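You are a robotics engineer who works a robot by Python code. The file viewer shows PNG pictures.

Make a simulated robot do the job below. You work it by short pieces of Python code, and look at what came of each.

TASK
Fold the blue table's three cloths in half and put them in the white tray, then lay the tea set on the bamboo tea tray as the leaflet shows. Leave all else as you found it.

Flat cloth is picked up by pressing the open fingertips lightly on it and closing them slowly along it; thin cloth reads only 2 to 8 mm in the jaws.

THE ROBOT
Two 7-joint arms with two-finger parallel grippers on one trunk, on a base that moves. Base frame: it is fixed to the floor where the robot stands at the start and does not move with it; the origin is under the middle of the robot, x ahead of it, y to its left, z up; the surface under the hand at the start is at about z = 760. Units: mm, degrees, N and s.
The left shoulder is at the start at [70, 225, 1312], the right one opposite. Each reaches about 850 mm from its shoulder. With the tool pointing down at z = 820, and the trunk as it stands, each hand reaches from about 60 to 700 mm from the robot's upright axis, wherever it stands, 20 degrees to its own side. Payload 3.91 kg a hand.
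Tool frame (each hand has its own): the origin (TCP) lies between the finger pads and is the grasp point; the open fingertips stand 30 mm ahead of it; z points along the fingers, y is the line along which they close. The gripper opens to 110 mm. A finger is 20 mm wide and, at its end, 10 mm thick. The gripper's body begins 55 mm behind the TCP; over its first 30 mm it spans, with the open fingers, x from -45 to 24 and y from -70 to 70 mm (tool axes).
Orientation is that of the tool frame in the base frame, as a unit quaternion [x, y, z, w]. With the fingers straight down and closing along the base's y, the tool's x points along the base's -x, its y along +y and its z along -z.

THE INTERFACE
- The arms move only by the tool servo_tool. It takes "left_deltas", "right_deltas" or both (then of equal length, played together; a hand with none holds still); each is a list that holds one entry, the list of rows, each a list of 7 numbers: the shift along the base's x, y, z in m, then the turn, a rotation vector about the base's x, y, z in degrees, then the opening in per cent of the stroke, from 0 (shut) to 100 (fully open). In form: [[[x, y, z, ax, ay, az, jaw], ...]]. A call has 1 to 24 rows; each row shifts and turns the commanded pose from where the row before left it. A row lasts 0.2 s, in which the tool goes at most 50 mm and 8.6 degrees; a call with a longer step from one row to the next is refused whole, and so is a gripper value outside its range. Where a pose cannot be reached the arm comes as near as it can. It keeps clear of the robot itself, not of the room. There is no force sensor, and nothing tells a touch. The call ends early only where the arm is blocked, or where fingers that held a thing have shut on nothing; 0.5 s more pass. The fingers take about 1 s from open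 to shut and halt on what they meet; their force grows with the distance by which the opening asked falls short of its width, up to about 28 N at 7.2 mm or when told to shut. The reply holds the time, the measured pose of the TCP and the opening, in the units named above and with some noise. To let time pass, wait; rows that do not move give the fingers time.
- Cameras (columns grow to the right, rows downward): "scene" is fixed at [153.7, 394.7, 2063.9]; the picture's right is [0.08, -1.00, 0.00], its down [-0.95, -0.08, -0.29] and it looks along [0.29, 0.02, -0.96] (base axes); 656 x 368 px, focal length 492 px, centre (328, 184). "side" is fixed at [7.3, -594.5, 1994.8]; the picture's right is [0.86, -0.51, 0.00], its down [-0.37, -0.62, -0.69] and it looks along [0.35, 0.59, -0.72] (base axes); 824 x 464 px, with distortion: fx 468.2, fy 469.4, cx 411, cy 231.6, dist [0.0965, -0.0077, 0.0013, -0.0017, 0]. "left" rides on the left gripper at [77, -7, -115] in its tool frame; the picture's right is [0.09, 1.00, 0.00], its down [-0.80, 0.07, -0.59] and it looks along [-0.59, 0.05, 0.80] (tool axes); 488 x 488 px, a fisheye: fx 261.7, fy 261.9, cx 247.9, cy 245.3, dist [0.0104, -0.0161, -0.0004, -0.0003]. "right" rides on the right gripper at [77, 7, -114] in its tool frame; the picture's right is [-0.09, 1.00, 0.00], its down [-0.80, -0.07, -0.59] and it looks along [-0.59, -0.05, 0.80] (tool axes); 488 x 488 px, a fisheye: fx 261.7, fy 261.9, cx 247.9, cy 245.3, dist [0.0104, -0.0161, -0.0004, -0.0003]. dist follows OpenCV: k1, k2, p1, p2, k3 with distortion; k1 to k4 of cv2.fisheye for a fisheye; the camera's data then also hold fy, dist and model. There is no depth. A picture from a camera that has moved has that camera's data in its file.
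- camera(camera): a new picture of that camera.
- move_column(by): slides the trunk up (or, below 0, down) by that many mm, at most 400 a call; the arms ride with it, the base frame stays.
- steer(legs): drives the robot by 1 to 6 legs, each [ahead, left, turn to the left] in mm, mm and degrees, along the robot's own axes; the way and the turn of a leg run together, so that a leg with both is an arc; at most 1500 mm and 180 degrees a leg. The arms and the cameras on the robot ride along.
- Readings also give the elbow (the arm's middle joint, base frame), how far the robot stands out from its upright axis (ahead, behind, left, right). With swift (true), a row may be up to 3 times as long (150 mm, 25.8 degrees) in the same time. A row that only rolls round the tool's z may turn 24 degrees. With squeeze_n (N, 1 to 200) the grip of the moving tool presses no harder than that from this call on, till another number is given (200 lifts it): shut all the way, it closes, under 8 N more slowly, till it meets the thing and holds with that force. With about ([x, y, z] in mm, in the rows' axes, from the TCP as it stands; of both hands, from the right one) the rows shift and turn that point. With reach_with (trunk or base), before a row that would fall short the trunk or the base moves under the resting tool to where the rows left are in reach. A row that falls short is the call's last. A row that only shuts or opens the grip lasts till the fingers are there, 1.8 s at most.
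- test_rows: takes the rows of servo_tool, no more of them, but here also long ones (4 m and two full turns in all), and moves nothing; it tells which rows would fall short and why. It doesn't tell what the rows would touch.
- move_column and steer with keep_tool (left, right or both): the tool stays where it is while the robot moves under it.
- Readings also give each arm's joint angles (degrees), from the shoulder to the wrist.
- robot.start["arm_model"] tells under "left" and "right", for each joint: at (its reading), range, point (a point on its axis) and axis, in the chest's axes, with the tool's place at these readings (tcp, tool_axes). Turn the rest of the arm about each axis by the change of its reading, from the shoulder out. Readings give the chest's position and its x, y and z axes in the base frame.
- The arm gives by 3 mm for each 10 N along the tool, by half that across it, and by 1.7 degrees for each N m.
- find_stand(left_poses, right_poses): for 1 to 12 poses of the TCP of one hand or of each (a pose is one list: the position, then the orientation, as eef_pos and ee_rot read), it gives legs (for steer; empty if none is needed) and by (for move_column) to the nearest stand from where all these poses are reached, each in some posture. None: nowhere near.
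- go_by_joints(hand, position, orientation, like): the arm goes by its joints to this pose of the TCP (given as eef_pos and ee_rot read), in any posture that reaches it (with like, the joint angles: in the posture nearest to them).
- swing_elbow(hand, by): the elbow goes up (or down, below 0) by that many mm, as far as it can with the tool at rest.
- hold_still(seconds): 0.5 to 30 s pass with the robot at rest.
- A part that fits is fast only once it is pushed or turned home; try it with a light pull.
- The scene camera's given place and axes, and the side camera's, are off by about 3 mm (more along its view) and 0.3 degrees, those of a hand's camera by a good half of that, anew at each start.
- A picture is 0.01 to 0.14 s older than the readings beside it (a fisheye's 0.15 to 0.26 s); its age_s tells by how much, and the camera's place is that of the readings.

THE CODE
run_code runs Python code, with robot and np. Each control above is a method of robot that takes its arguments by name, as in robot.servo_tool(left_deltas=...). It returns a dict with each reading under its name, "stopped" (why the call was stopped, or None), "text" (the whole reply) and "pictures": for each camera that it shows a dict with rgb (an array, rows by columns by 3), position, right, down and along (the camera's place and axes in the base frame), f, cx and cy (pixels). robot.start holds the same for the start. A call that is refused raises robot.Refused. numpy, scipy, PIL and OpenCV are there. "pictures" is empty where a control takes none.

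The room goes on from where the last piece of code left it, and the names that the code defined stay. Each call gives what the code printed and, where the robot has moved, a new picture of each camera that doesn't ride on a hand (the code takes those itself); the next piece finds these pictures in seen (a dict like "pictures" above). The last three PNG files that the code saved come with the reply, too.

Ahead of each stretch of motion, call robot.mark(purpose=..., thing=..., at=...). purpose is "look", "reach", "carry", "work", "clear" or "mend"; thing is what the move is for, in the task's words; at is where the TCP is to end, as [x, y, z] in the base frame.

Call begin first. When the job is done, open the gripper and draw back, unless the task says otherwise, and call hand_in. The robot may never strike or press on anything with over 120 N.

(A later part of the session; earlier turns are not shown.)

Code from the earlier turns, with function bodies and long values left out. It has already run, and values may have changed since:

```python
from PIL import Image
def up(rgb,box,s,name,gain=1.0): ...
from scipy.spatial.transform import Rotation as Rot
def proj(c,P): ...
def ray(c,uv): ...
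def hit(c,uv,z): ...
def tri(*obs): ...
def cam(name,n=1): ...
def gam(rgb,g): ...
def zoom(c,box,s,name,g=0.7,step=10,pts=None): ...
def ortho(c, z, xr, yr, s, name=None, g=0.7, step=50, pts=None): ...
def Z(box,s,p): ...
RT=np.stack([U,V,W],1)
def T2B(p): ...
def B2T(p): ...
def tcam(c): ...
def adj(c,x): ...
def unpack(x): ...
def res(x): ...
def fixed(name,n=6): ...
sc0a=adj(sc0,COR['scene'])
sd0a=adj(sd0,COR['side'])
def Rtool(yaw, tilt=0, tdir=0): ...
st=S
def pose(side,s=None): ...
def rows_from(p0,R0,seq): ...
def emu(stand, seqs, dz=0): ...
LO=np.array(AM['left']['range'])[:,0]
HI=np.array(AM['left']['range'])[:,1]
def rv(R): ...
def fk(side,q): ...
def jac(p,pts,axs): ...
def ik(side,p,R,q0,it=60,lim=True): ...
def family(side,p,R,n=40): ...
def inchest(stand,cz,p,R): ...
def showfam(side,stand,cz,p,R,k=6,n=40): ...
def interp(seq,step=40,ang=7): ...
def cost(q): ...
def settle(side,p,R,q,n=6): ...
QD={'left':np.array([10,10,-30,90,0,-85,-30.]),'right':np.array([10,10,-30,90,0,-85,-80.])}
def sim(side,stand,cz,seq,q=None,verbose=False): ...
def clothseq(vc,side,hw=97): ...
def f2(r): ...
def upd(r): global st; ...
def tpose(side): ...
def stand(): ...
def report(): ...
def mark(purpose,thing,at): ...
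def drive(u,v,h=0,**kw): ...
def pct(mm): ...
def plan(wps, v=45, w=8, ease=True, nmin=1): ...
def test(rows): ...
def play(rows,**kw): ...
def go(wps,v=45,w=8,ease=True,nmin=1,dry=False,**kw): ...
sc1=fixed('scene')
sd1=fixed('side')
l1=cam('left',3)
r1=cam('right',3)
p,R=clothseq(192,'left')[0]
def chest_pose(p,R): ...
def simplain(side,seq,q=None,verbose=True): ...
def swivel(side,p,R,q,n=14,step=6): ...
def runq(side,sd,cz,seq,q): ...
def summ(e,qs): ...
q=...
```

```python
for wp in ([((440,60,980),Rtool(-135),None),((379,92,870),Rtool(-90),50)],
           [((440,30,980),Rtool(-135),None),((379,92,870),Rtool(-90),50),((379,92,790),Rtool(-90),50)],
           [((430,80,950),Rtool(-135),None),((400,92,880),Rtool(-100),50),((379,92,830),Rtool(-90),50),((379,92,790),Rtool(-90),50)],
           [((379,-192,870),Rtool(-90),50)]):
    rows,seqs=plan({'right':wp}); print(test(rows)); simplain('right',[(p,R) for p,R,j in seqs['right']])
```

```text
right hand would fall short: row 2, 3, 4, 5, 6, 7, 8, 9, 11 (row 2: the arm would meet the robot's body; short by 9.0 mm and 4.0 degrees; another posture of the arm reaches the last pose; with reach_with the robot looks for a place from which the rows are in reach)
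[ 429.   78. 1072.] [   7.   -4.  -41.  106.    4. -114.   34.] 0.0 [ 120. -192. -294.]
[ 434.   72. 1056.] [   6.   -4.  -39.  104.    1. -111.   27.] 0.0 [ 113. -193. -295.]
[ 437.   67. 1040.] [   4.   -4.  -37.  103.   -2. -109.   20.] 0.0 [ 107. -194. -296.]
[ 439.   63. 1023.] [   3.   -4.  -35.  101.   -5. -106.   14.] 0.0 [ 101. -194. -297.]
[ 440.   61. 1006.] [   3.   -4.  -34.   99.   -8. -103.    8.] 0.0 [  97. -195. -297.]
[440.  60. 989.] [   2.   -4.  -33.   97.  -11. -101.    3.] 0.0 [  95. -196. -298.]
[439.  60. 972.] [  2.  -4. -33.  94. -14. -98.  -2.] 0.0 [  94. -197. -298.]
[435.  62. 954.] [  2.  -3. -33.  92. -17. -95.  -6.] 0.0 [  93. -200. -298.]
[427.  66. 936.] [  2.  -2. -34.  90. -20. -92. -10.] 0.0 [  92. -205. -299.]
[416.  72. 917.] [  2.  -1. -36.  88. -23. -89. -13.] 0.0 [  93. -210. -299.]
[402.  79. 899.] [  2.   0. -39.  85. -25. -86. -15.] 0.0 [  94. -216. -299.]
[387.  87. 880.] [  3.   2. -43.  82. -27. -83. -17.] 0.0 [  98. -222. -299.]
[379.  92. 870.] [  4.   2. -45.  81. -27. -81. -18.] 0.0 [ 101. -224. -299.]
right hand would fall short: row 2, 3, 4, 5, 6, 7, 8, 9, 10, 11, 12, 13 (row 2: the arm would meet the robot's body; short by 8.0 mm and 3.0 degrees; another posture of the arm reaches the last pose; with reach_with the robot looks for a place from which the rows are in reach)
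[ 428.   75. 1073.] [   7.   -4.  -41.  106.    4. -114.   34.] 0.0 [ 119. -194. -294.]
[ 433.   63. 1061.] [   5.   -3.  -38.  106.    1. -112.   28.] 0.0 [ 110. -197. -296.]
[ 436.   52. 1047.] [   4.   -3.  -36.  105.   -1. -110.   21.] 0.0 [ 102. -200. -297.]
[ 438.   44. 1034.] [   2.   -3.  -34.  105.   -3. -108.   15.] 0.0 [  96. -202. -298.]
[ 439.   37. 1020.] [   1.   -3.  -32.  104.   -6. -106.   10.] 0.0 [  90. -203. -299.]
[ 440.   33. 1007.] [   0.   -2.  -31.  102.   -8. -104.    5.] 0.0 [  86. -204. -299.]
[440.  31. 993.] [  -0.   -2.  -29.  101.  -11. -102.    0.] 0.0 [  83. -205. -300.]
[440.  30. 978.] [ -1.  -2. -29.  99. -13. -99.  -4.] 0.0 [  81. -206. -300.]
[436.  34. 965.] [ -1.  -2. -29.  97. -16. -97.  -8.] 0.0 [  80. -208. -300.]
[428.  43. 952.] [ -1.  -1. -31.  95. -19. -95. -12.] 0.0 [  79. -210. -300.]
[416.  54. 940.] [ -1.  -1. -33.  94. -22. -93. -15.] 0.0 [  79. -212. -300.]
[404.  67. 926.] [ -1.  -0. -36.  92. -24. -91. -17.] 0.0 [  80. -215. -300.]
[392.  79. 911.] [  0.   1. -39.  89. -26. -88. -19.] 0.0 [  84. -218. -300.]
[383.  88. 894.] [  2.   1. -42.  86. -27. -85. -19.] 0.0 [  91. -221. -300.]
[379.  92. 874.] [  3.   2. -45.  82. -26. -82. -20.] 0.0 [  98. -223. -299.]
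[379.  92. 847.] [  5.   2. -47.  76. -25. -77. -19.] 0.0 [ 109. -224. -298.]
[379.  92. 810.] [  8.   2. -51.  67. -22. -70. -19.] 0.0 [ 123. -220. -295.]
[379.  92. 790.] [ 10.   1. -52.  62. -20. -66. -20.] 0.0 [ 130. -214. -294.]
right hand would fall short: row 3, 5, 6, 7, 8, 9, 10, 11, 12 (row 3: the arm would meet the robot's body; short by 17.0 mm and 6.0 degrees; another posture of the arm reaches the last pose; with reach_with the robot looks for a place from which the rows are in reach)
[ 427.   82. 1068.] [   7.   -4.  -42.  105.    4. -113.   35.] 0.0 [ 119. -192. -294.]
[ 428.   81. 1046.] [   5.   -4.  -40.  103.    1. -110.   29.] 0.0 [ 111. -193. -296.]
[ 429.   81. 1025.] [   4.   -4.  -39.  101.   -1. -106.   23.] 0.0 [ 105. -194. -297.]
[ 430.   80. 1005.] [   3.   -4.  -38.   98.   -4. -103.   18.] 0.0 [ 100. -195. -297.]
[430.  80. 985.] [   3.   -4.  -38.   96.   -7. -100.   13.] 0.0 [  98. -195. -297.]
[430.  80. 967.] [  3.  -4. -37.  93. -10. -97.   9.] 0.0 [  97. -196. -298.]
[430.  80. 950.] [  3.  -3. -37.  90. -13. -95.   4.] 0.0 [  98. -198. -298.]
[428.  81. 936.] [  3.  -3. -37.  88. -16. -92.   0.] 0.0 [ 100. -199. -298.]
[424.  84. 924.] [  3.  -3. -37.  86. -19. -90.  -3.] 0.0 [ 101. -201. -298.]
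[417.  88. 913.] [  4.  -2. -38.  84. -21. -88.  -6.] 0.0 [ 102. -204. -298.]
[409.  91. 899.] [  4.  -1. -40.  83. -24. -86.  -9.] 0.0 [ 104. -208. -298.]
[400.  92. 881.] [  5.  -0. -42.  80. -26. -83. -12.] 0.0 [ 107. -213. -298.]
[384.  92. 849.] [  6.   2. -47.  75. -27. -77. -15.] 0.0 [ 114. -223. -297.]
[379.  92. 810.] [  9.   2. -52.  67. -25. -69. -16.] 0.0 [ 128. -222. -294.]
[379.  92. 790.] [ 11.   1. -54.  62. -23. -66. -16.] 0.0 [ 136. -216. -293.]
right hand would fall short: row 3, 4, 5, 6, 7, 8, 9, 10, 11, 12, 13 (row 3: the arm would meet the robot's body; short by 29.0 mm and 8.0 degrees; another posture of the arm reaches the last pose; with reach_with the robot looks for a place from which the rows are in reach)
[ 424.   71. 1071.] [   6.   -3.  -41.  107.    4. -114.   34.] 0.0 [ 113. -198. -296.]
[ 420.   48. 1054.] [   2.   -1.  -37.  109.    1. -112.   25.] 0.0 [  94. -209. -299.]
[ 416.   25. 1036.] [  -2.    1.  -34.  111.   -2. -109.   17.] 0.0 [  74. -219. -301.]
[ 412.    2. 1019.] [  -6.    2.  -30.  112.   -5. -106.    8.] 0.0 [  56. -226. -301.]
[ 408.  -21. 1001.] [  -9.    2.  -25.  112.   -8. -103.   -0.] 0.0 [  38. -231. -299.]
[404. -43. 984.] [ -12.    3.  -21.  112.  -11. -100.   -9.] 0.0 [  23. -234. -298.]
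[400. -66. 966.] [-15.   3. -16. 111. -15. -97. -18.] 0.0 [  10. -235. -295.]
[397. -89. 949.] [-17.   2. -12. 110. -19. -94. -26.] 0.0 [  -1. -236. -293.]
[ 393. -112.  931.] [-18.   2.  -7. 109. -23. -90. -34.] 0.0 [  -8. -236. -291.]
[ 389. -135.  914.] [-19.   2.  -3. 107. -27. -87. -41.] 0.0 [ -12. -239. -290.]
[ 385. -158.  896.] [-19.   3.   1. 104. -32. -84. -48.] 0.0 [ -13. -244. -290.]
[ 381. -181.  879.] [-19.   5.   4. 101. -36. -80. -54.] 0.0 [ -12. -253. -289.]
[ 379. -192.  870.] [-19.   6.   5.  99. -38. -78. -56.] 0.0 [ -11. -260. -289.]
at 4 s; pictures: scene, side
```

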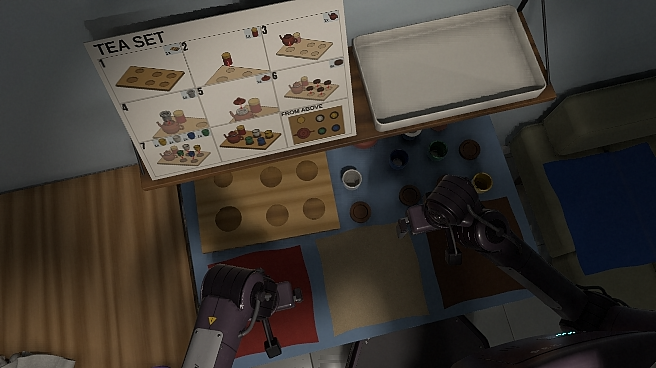

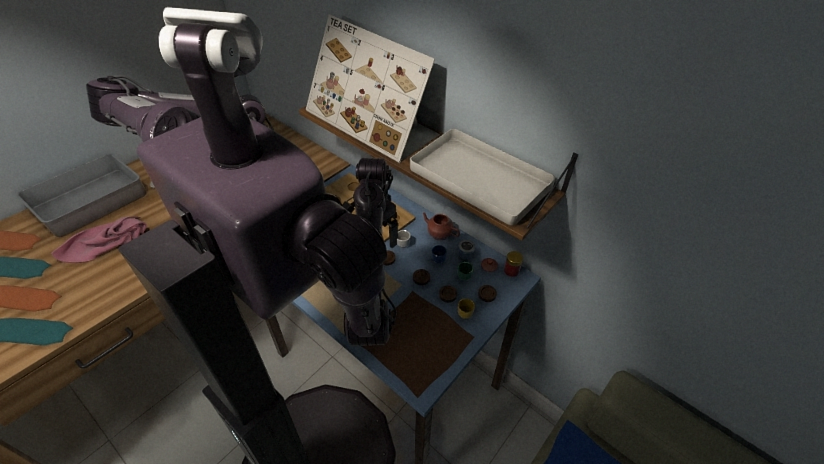

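```python
def testseq(seqs):
    return robot.test_rows(**{s+'_deltas':[rows_from(*pose(s),[(T2B(p),RT@R,50) for p,R in q])] for s,q in seqs.items()})['text']
pre=[((410,85,950),Rtool(-175)),((390,90,880),Rtool(-160)),((379,92,850),Rtool(-90))]
seq=pre+clothseq(190,'right')[1:]
print(testseq({'right':seq}))
q=simplain('right',interp([tpose('right')]+seq,40,12))
pre=[((410,-50,950),Rtool(-175)),((390,-150,870),Rtool(-160)),((379,-192,850),Rtool(-90))]
print(testseq({'right':pre+clothseq(-97,'right')[1:]}))
```

```text
every row is in reach
[ 426.   82. 1080.] [   7.   -6.  -40.  106.   -0. -115.   41.] 0.4 [ 117. -185. -294.]
[ 422.   83. 1047.] [   5.   -4.  -41.  104.   -0. -110.   40.] 0.0 [ 106. -193. -296.]
[ 418.   84. 1015.] [   3.   -3.  -41.  101.   -1. -105.   39.] 0.0 [  98. -199. -298.]
[414.  84. 982.] [   2.   -2.  -41.   97.   -1. -100.   39.] 0.0 [  92. -204. -299.]
[410.  85. 950.] [  1.  -1. -42.  93.  -2. -95.  38.] 0.0 [  88. -207. -299.]
[400.  88. 915.] [  1.  -0. -43.  88.  -5. -89.  34.] 0.0 [  85. -211. -300.]
[390.  90. 880.] [  1.   0. -44.  83.  -8. -83.  31.] 0.0 [  87. -214. -300.]
[388.  90. 875.] [  2.   1. -44.  82. -13. -83.  25.] 0.0 [  91. -217. -300.]
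[386.  91. 870.] [  3.   1. -44.  81. -18. -81.  19.] 0.0 [  96. -219. -299.]
[384.  91. 865.] [  4.   2. -45.  79. -24. -80.  13.] 0.0 [ 102. -221. -299.]
[383.  91. 860.] [  5.   2. -46.  78. -29. -79.   7.] 0.0 [ 110. -224. -298.]
[381.  92. 855.] [  7.   3. -47.  76. -34. -77.   1.] 0.0 [ 118. -227. -296.]
[379.  92. 850.] [  9.   3. -49.  75. -38. -75.  -4.] 0.0 [ 129. -229. -294.]
[379.  92. 820.] [ 12.   3. -54.  68. -34. -69.  -5.] 0.0 [ 142. -228. -291.]
[379.  93. 790.] [ 14.   2. -57.  60. -30. -63.  -6.] 0.0 [ 153. -219. -288.]
[381.  93. 827.] [ 12.   4. -55.  70. -34. -70.  -4.] 0.1 [ 142. -233. -291.]
[383.  93. 863.] [ 10.   5. -52.  79. -37. -76.  -2.] 0.0 [ 131. -240. -294.]
[385.  93. 900.] [  7.   5. -49.  86. -40. -82.  -2.] 0.0 [ 119. -240. -296.]
[406.  78. 930.] [  7.   7. -46.  92. -42. -84.  -2.] 0.0 [ 119. -251. -295.]
[427.  63. 960.] [  7.   9. -44.  98. -43. -86.  -3.] 0.0 [ 120. -260. -294.]
[448.  48. 990.] [  8.  10. -41. 102. -45. -88.  -4.] 0.0 [ 123. -267. -293.]
[ 469.   34. 1020.] [  8.  11. -38. 106. -46. -89.  -5.] 0.0 [ 126. -272. -292.]
[ 490.   19. 1050.] [  9.  11. -35. 109. -47. -90.  -7.] 0.0 [ 131. -275. -290.]
[ 499.    0. 1082.] [  7.  10. -29. 114. -49. -92. -10.] 0.0 [ 123. -271. -292.]
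[ 508.  -18. 1115.] [  6.   8. -24. 119. -51. -94. -15.] 0.0 [ 117. -262. -295.]
[ 516.  -37. 1148.] [  5.   5. -18. 123. -52. -95. -20.] 0.0 [ 113. -248. -297.]
[ 525.  -56. 1180.] [  5.   2. -13. 126. -52. -97. -26.] 0.0 [ 114. -231. -297.]
[ 534.  -74. 1212.] [  6.  -3.  -8. 129. -53. -98. -33.] 0.0 [ 119. -211. -296.]
[ 542.  -93. 1245.] [  8.  -7.  -3. 131. -52. -99. -40.] 0.0 [ 130. -190. -292.]
[ 551. -111. 1278.] [  12.  -11.    2.  132.  -51. -100.  -48.] 0.0 [ 146. -169. -284.]
[ 560. -130. 1310.] [  16.  -15.    7.  133.  -50. -101.  -55.] 0.0 [ 167. -151. -273.]
[ 598. -130. 1308.] [ 21. -11.   6. 125. -50. -98. -51.] 0.0 [ 193. -174. -268.]
[ 637. -130. 1307.] [ 26.  -5.   5. 116. -49. -94. -47.] 0.0 [ 218. -200. -258.]
[ 675. -130. 1305.] [ 32.  -0.   1. 108. -48. -89. -44.] 0.0 [ 242. -227. -245.]
[ 713. -130. 1303.] [ 37.   5.  -3.  99. -45. -84. -41.] 0.0 [ 264. -252. -226.]
[ 752. -130. 1302.] [ 43.   9.  -8.  89. -42. -78. -40.] 0.1 [ 285. -270. -203.]
[ 790. -130. 1300.] [ 49.  11. -13.  79. -37. -72. -41.] 0.1 [ 304. -279. -177.]
[ 766. -130. 1273.] [ 44.  10. -11.  84. -40. -75. -40.] 0.0 [ 287. -277. -199.]
[ 742. -130. 1246.] [ 39.  10.  -9.  88. -42. -77. -39.] 0.0 [ 269. -274. -218.]
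[ 718. -130. 1219.] [ 34.   9.  -7.  92. -44. -79. -38.] 0.0 [ 249. -272. -236.]
[ 694. -130. 1192.] [ 29.   8.  -6.  95. -45. -80. -38.] 0.0 [ 228. -269. -251.]
[ 670. -130. 1165.] [ 24.   8.  -5.  98. -46. -80. -37.] 0.0 [ 206. -268. -264.]
right hand would fall short: row 7 (row 7: the arm would meet the robot's body; short by 182.0 mm and 17.0 degrees; another posture of the arm reaches the last pose; with reach_with the robot looks for a place from which the rows are in reach)
at 4 s; pictures: scene, side
```

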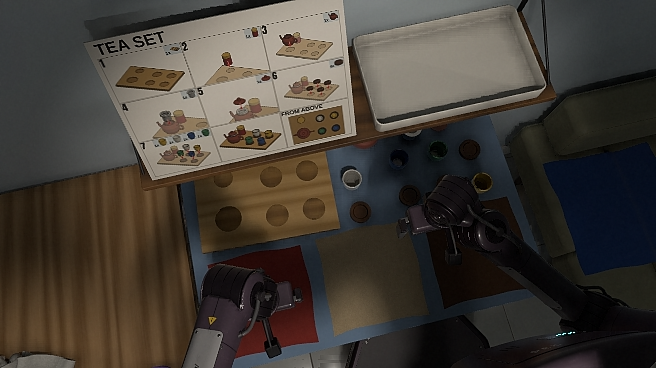

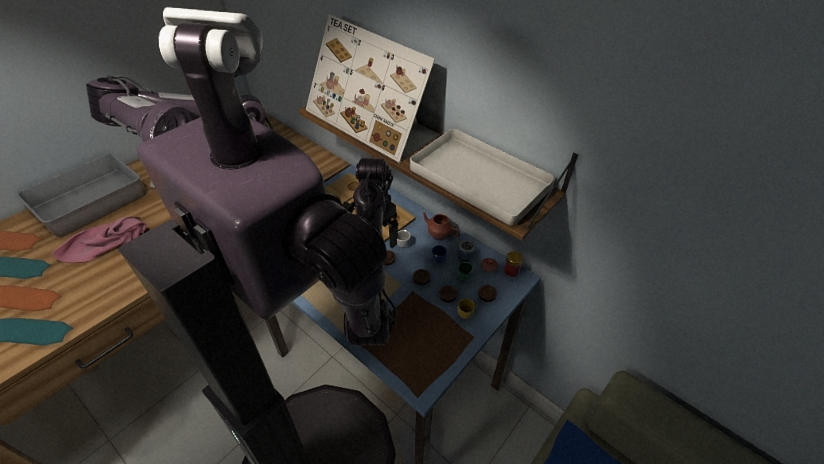

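```python
def fkT(side,q):
    p,R,pts,axs=fk(side,np.array(q,float)); C=np.array(st['chest axes']).T; c=np.array(st['chest position'])
    return B2T(C@p+c),RT.T@C@R,B2T(pts@C.T+c)
def jpath(side,p,R,like):
    q0=np.array(st[side+'_joint angles']); q1,e=ik(side,*chest_pose(np.array(p,float),R),like); print(q1.round(),e)
    for a in np.linspace(0,1,9):
        pp,RR,pts=fkT(side,q0+(q1-q0)*a); print(pp.round(),RR[:,2].round(2),'j5',pts[4].round(),'elb',pts[3].round())
    return q1
qL=jpath('left',(382,288,880),Rtool(91.4),[-19,8,3,97,-37,-76,-54])
```

```text
[-19.   5.   7. 101. -40. -80. -54.] 0.010170497745292932
[ 348.  435. 1050.] [ 0. -0. -1.] j5 [ 357.  455. 1311.] elb [ 110.  574. 1393.]
[ 365.  451. 1031.] [ 0.12  0.01 -0.99] j5 [ 341.  478. 1289.] elb [  77.  564. 1357.]
[ 376.  462. 1010.] [ 0.21  0.05 -0.98] j5 [ 324.  491. 1260.] elb [  50.  545. 1318.]
[381. 466. 987.] [ 0.25  0.09 -0.96] j5 [ 310.  493. 1227.] elb [  31.  519. 1279.]
[381. 459. 960.] [ 0.26  0.12 -0.96] j5 [ 300.  483. 1191.] elb [  19.  485. 1241.]
[380. 439. 933.] [ 0.22  0.14 -0.97] j5 [ 296.  460. 1156.] elb [  15.  446. 1207.]
[379. 403. 907.] [ 0.17  0.12 -0.98] j5 [ 298.  427. 1124.] elb [  18.  401. 1178.]
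[379. 352. 888.] [ 0.09  0.08 -0.99] j5 [ 307.  383. 1099.] elb [  28.  353. 1155.]
[382. 288. 880.] [ 0.  0. -1.] j5 [ 321.  330. 1083.] elb [  43.  302. 1141.]
at 4 s; pictures: none, as the robot has not moved
```

```python
def gbj(side,p,R,like):
    return upd(robot.go_by_joints(hand=side,position=[float(v) for v in T2B(p)],orientation=[float(v) for v in Rot.from_matrix(RT@R).as_quat()],like=[float(v) for v in like]))
mark('reach','tan cloth',(382,288,880))
gbj('left',(382,288,880),Rtool(88.6),qL); report()
YL,YR=88.6,-91.4
wp={'right':[((408,85,950),Rtool(-172),80),((388,90,875),Rtool(-150),60),((377,92,825),Rtool(YR),50)],
    'left':[((382,288,865),Rtool(YL),80),((382,288,850),Rtool(YL),60),((382,288,825),Rtool(YL),50)]}
mark('reach','tan cloth',(377,92,825))
print(go(wp)); report()
l2=cam('left',3);r2=cam('right',3)
zoom(l2,(0,0,488,488),2,'a.png',step=20);zoom(r2,(0,0,488,488),2,'b.png',step=20)
```

```text
left [381.3 288.3 880.3] z [-0.001  0.002 -1.   ] x [0.023 1.    0.002] open 109.9 q [-19.5, 4.9, 6.9, 101.4, -41.9, -79.8, -54.3] elbow [  42.  303. 1142.]
right [ 425.6   81.1 1080.2] z [-0.003 -0.004 -1.   ] x [-1.     0.009  0.003] open 109.9 q [7.6, -4.0, -42.3, 106.9, 5.0, -115.3, 38.0] elbow [ 174. -142. 1136.]
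stand [49.3 52.1 -0.3] chest [  54.5   51.  1429.8] t 8.2
True
left [382.6 288.  824.7] z [ 0.002 -0.003 -1.   ] x [ 0.023  1.    -0.003] open 50.4 q [-16.9, 12.4, -1.9, 90.4, -33.8, -69.2, -53.3] elbow [  57.  338. 1144.]
right [375.5  91.7 825.7] z [-0.003  0.    -1.   ] x [-0.023 -1.    -0.   ] open 49.0 q [9.4, 3.4, -51.9, 71.1, -31.2, -71.7, -7.8] elbow [ 181. -179. 1136.]
stand [49.3 52.1 -0.3] chest [  54.4   51.1 1429.8] t 12.4
at 12 s; pictures: scene, side, a.png, b.png
```

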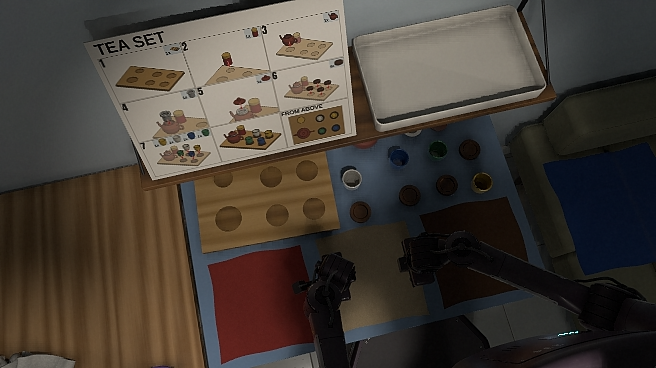

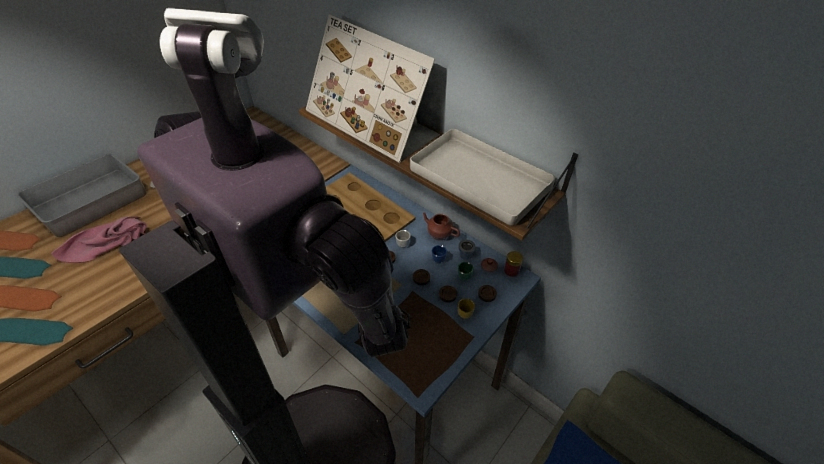

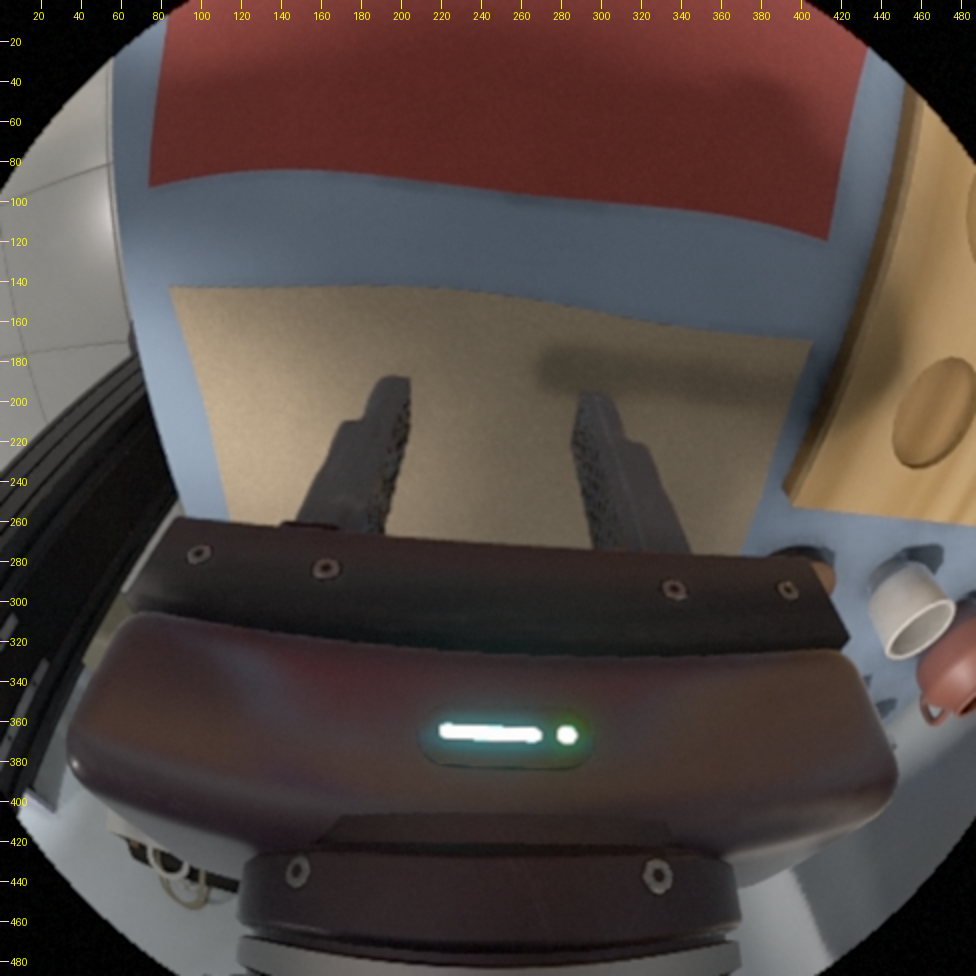

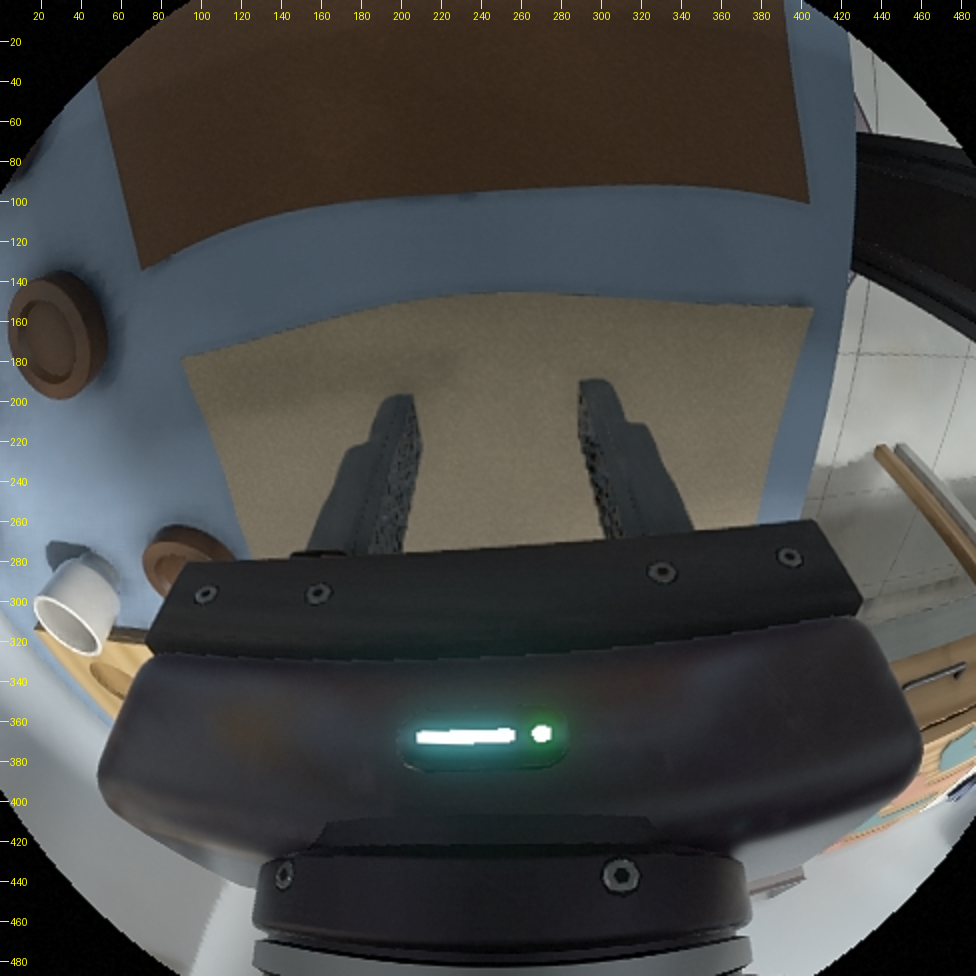

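```python
def oh(c,z,org,s,px):  # ortho pixel -> image pixel
    return proj(c,[org[0]-px[1]/s,org[1]-px[0]/s,z])[0]
L1,R1,L2,R2=map(tcam,(l1,r1,l2,r2))
h=lambda p:(p[0]/2-.5,p[1]/2-.5)
print('tNL',tri((L1,oh(L1,762,(660,660),2.2,(748,892))),(R1,oh(R1,762,(760,380),2.2,(130,1110))),(L2,h((169,286)))))
print('tFL',tri((L1,oh(L1,762,(660,660),2.2,(763,339))),(R1,oh(R1,762,(760,380),2.2,(144,560))),(L2,h((812,341)))))
print('tNR',tri((L1,oh(L1,762,(660,660),2.2,(1298,901))),(R1,oh(R1,762,(760,380),2.2,(676,1120))),(R2,h((814,308)))))
print('tFR',tri((L1,oh(L1,762,(660,660),2.2,(1307,349))),(R1,oh(R1,762,(760,380),2.2,(690,568))),(R2,h((182,359)))))
print('bNL',tri((R1,oh(R1,762,(760,380),2.2,(765,1108))),(R2,h((810,204)))))
print('bFL',tri((R1,oh(R1,762,(760,380),2.2,(781,559))),(R2,h((141,270)))))
print('rNR',tri((L1,oh(L1,762,(660,660),2.2,(657,902))),(L2,h((149,188)))))
print('rFR',tri((L1,oh(L1,762,(660,660),2.2,(672,351))),(L2,h((828,241)))))
for c,ps in((L2,[(169,286),(812,341)]),(R2,[(814,308),(182,359)])):
    print([hit(c,h(p),761.5).round(1) for p in ps])
def carry(vc,side,hw=98):
    sg=1 if side=='left' else -1; y=90*sg
    return [((385,vc+sg*hw,900),Rtool(y,5)),((490,(vc*2-33)/3+sg*hw,1050),Rtool(y,28)),((575,-33+sg*hw,1310),Rtool(y,50)),((790,-33+sg*hw,1300),Rtool(y,50)),((670,-33+sg*hw,1165),Rtool(y,38))]
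print(testseq({'left':[((382,288,789),Rtool(YL))]+carry(190,'left'),'right':[((377,92,789),Rtool(YR))]+carry(190,'right')}))
```

```text
tNL (array([254.9, 321.3, 761.5]), [[0.9, 0.2], [0.0, -0.2], [0.1, 1.7]])
tFL (array([505.7, 314.4, 763.2]), [[0.5, 0.3], [0.2, 0.3], [-1.5, 1.0]])
tNR (array([250.8,  71.9, 763.7]), [[0.1, 0.1], [-0.6, -0.2], [-0.3, 0.8]])
tFR (array([501.9,  65.6, 761.3]), [[0.1, 0.1], [-0.4, -0.0], [0.1, 0.6]])
bNL (array([255.9,  31.4, 762.3]), [[-0.6, -0.2], [-0.8, 1.0]])
bFL (array([506.2,  24.4, 762.5]), [[-0.3, 0.3], [0.7, 0.6]])
rNR (array([250.2, 362.1, 761.3]), [[0.6, 0.1], [-0.3, 1.1]])
rFR (array([491.9, 357.4, 777.5]), [[-0.1, 0.1], [-0.1, -0.2]])
[array([255. , 322.6, 761.5]), array([508.2, 315.1, 761.5])]
[array([249.1,  71.9, 761.5]), array([501.6,  65. , 761.5])]
every row is in reach
at 12 s; pictures: scene, side
```

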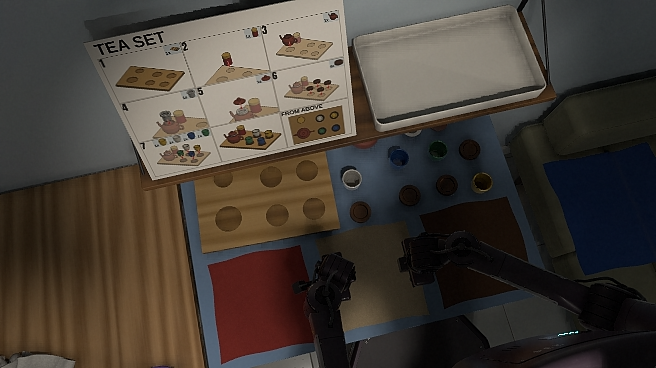

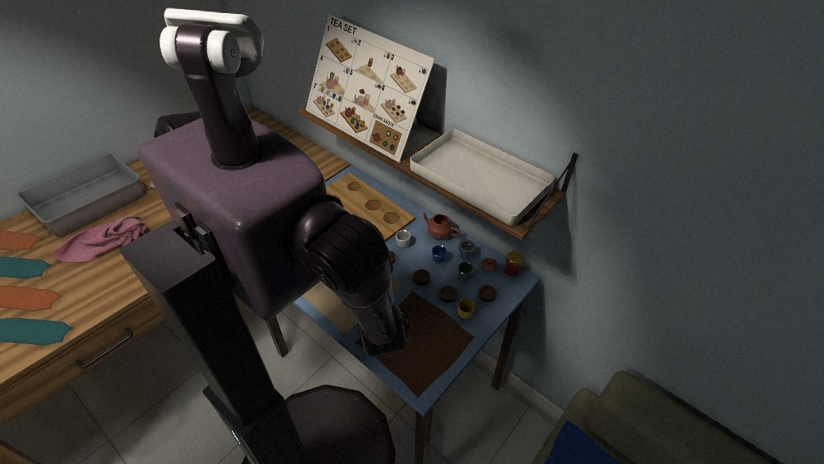

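```python
def jaws(d,**kw):
    # d: side -> list of openings in mm (one per row)
    return play({s:[[0,0,0,0,0,0,pct(j)] for j in l] for s,l in d.items()},**kw)
mark('reach','tan cloth',(376.5,92,789))
print(go({'left':[((381.5,288,789.3),Rtool(YL),50)],'right':[((376.5,92,789.3),Rtool(YR),50)]},v=12)); report()
l3=cam('left');r3=cam('right')
def two(a,b,name,box=(40,60,448,300),s=1.8,g=.6):
    ims=[np.array(Image.fromarray(gam(c['rgb'],g)).crop(box).resize((int((box[2]-box[0])*s),int((box[3]-box[1])*s)),Image.BICUBIC)) for c in(a,b)]
    Image.fromarray(np.hstack(ims)).save(name)
two(l3,r3,'a.png')
```

```text
True
left [381.3 288.4 791.7] z [ 0.004 -0.002 -1.   ] x [ 0.023  1.    -0.002] open 50.4 q [-14.3, 14.7, -6.7, 83.0, -29.0, -63.4, -54.1] elbow [  71.  348. 1144.]
right [376.3  90.8 791.3] z [ 0.001 -0.002 -1.   ] x [-0.023 -1.     0.002] open 49.0 q [12.2, 1.9, -55.8, 62.1, -27.1, -65.0, -9.2] elbow [ 194. -170. 1139.]
stand [49.3 52.1 -0.3] chest [  53.3   50.5 1430.1] t 13.7
at 14 s; pictures: scene, side, a.png
```

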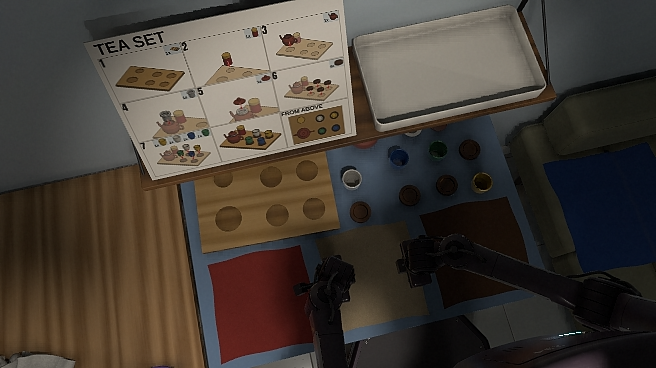

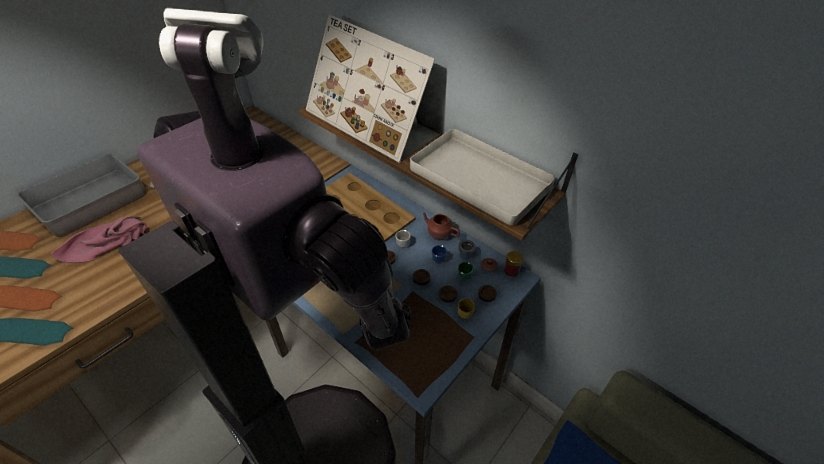

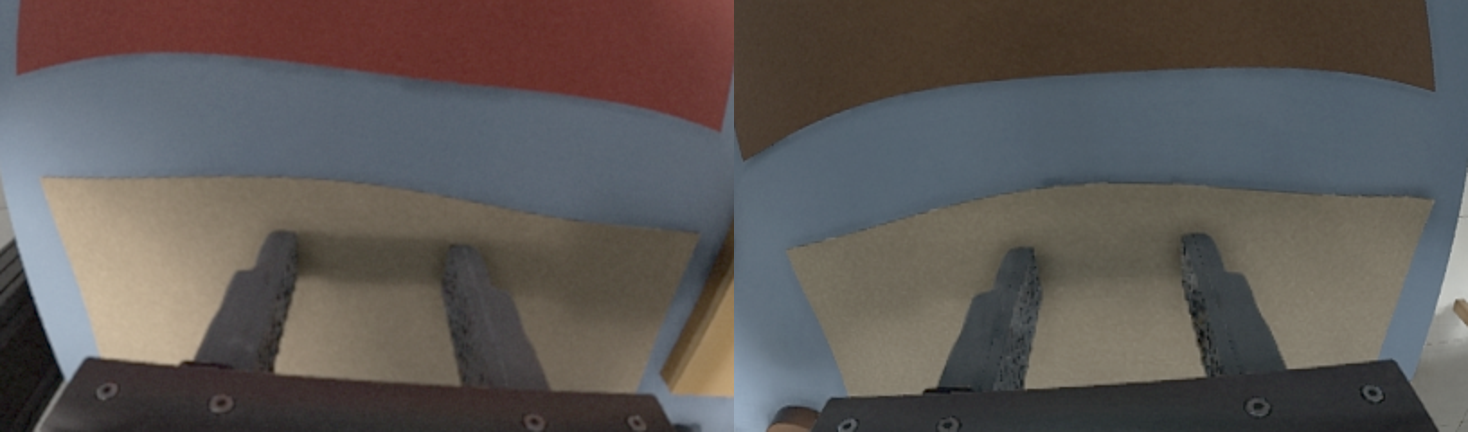

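```python
mark('work','tan cloth',(376.5,92,790))
cl=[45,40,35,30,25,20,15,10,5,0]
print(jaws({'left':cl,'right':cl})); report()
l3=cam('left');r3=cam('right');two(l3,r3,'a.png')
```

```text
True
left [382.4 288.5 791.6] z [ 0.004 -0.002 -1.   ] x [ 0.025  1.    -0.002] open 2.3 q [-14.1, 14.8, -6.7, 82.9, -29.1, -63.5, -54.1] elbow [  72.  349. 1143.]
right [376.7  91.9 791.3] z [ 0.002  0.001 -1.   ] x [-0.023 -1.    -0.001] open 2.3 q [12.2, 2.0, -55.9, 62.2, -27.0, -64.8, -9.2] elbow [ 194. -170. 1139.]
stand [49.3 52.1 -0.3] chest [  53.6   50.7 1429.9] t 18.5
at 19 s; pictures: scene, side, a.png
```

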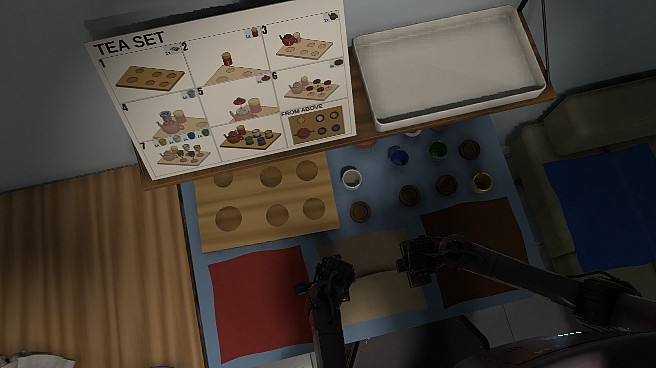

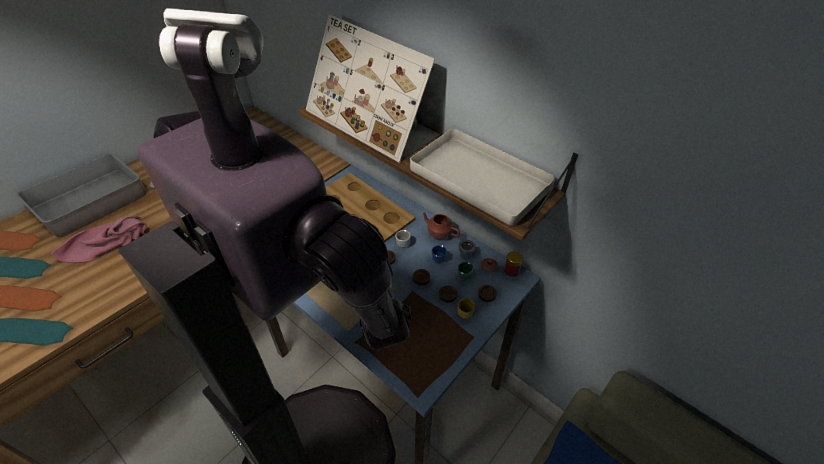

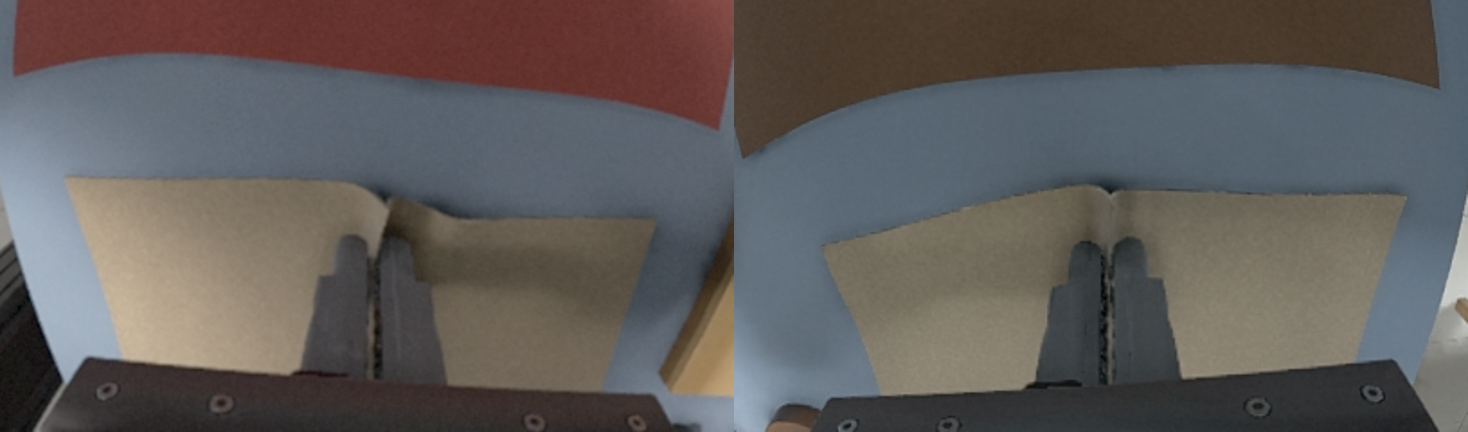

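```python
def t2(px,box=(40,60,448,300),s=1.8):
    w=int((box[2]-box[0])*s); x=px[0]-w if px[0]>=w else px[0]
    return (box[0]+x/s-.5,box[1]+px[1]/s-.5)
L3,R3=tcam(l3),tcam(r3)
print([hit(L3,t2(p),762).round(1) for p in[(66,177),(657,221)]],[hit(R3,t2(p),762).round(1) for p in[(1407,197),(822,245)]])
ortho(tcam(fixed('scene')),762,(220,560),(20,380),3,'a.png',g=.5)
```

```text
[array([269.5, 321.6, 762. ]), array([485.7, 316. , 762. ])] [array([266.4,  71.4, 762. ]), array([483.8,  66.7, 762. ])]
at 19 s; pictures: a.png
```

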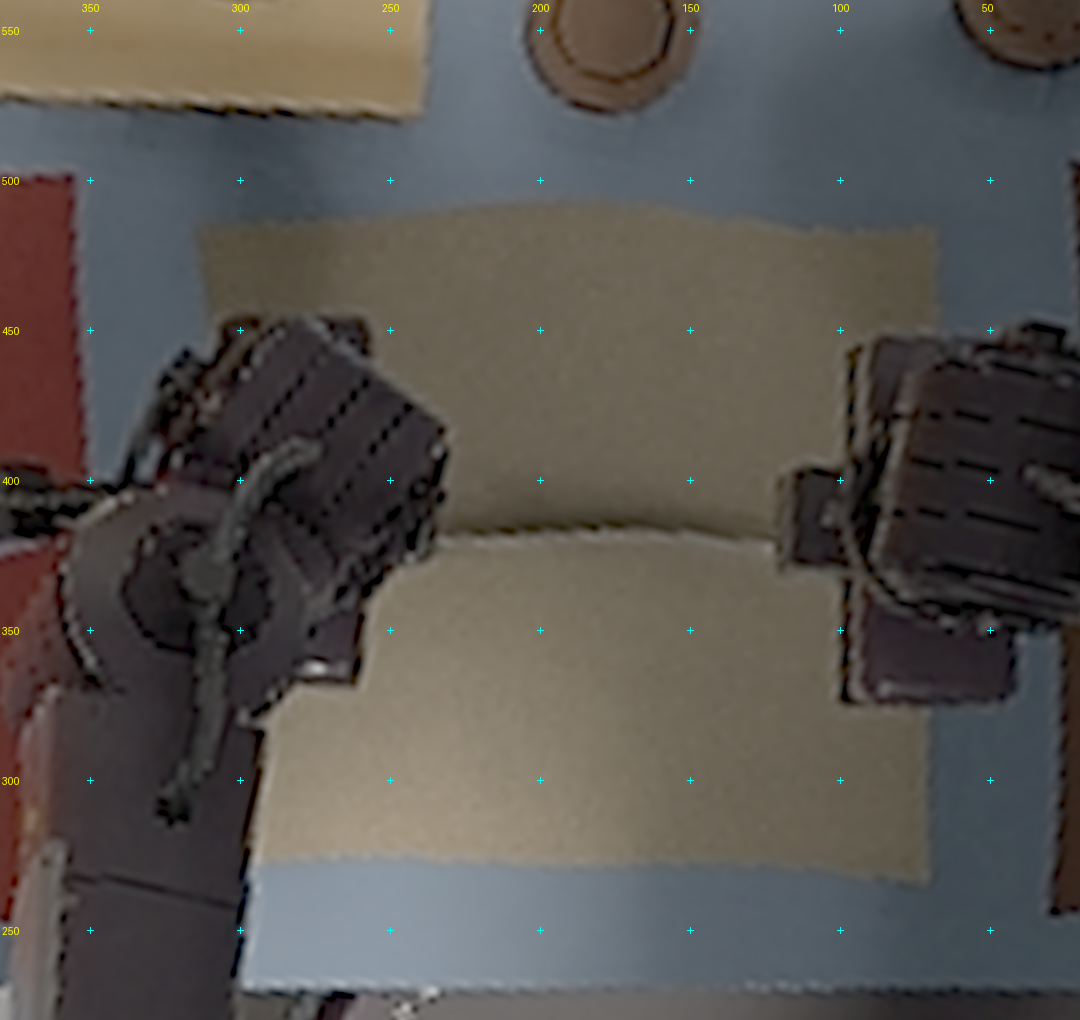

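```python
def pair(l,hw=98):
    # l: list of (u,vc,z,tilt,jaw)
    return {'left':[((u,vc+hw,z),Rtool(90,t),j) for u,vc,z,t,j in l],'right':[((u,vc-hw,z),Rtool(-90,t),j) for u,vc,z,t,j in l]}
mark('work','tan cloth',(420,80,970))
print(go(pair([(381,190,860,1,0),(392,186,920,7,0),(420,170,975,16,0)]),v=25)); report()
l3=cam('left');r3=cam('right');two(l3,r3,'a.png')
zoom(fixed('side'),(270,170,470,370),5,'b.png',g=.5)
```

```text
True
left [419.  267.3 973.3] z [ 0.271 -0.002 -0.963] x [ 0.002  1.    -0.002] open 2.3 q [-23.4, 8.1, 3.9, 119.0, -41.0, -76.8, -47.2] elbow [  24.  318. 1150.]
right [419.1  71.5 972.7] z [ 0.276 -0.006 -0.961] x [-0.002 -1.     0.005] open 2.3 q [8.6, 11.6, -50.0, 101.5, -36.0, -87.4, -3.5] elbow [ 176. -221. 1138.]
stand [49.3 52.1 -0.3] chest [  54.1   50.8 1429.8] t 20.9
at 22 s; pictures: scene, side, a.png, b.png
```

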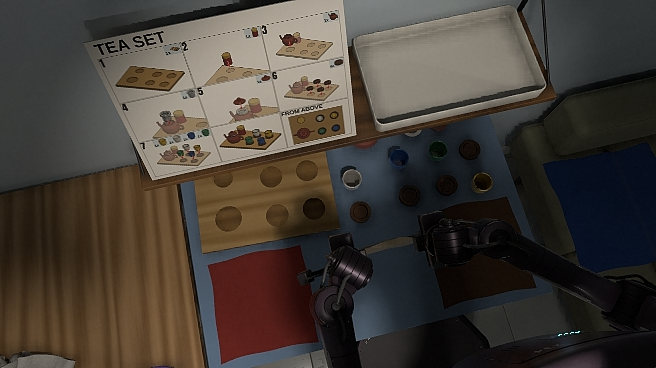

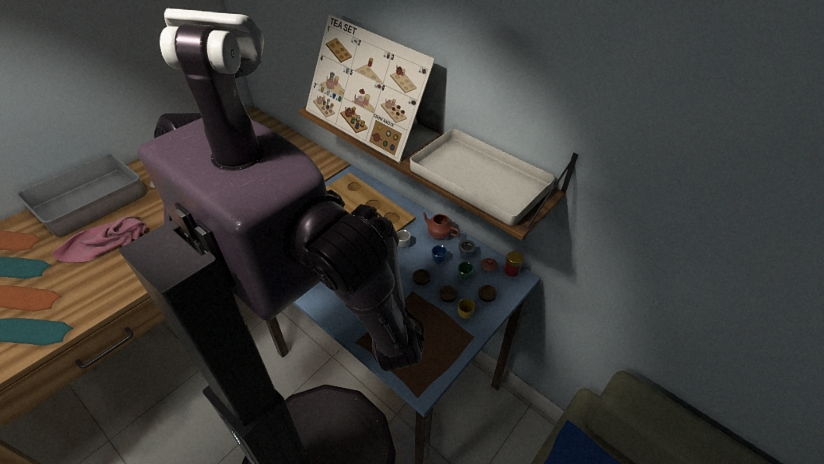

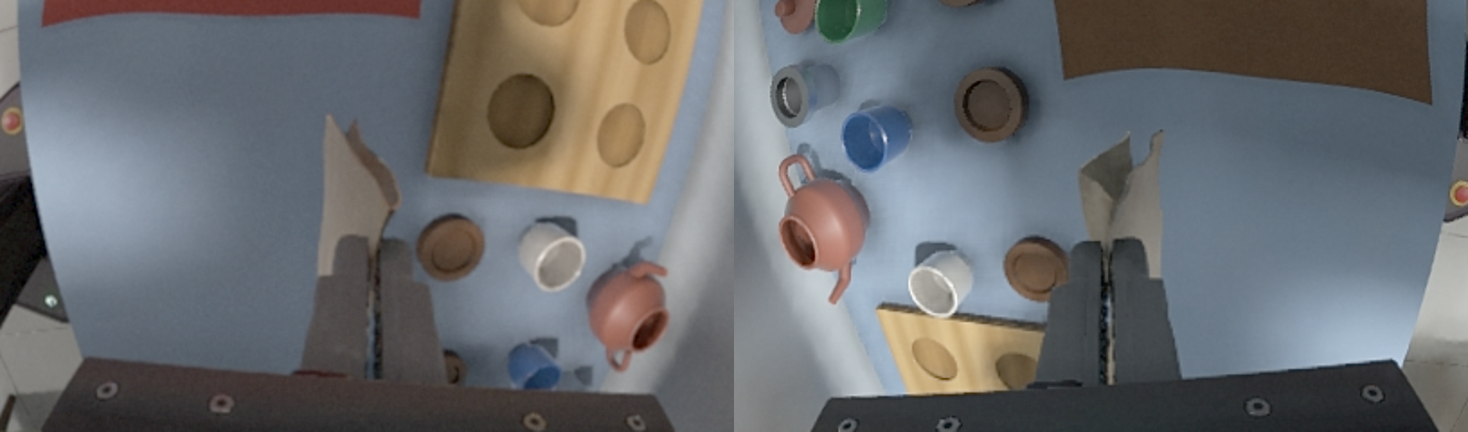

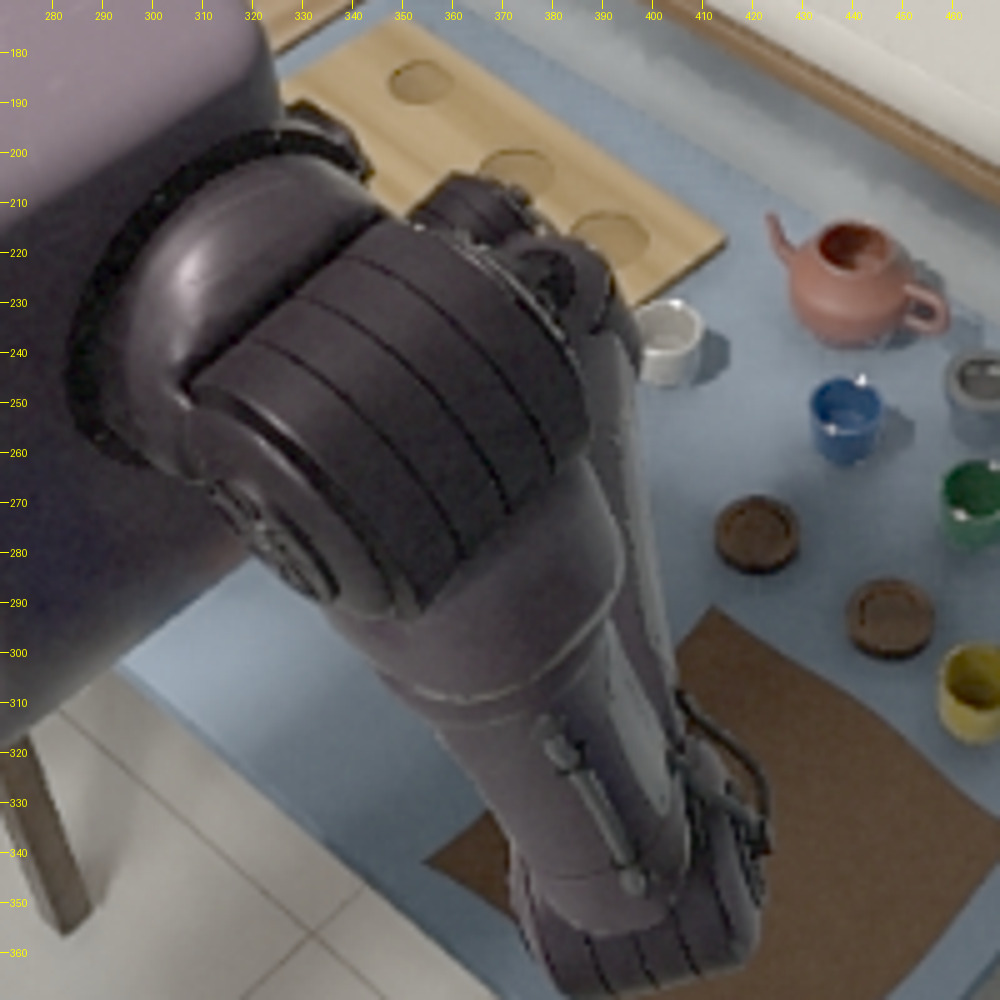

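```python
VIEWS={'l1':l1,'r1':r1,'l2':l2,'r2':r2,'l3':l3,'r3':r3,'sd0':sd0a,'sc0':sc0a,'sd1':sd1,'sc1':sc1}
mark('carry','tan cloth',(775,65,1295))
wp=pair([(480,100,1070,30,0),(540,10,1240,45,0),(590,-28,1320,50,0),(690,-33,1325,50,0),(772,-33,1295,50,0)])
print(go(wp,v=40)); report()
l4=cam('left');r4=cam('right');two(l4,r4,'a.png',box=(40,20,448,300))
sd=fixed('side');zoom(sd,(380,70,600,260),5,'b.png')
sc=fixed('scene');zoom(sc,(335,0,595,185),5,'c.png')
```

```text
True
left [ 773.3   65.2 1293.3] z [ 0.766  0.006 -0.643] x [-0.006  1.     0.003] open 2.3 q [54.6, 3.3, -34.8, 76.7, -22.4, -77.9, -33.2] elbow [ 377.  278. 1270.]
right [ 773.2 -130.8 1294.9] z [ 0.766  0.002 -0.643] x [-0.002 -1.    -0.005] open 2.3 q [43.1, 7.3, -8.9, 86.7, -29.0, -76.8, -52.0] elbow [ 337. -212. 1226.]
stand [49.3 52.1 -0.3] chest [  58.6   49.  1429.7] t 26.7
at 28 s; pictures: scene, side, a.png, b.png, c.png
```

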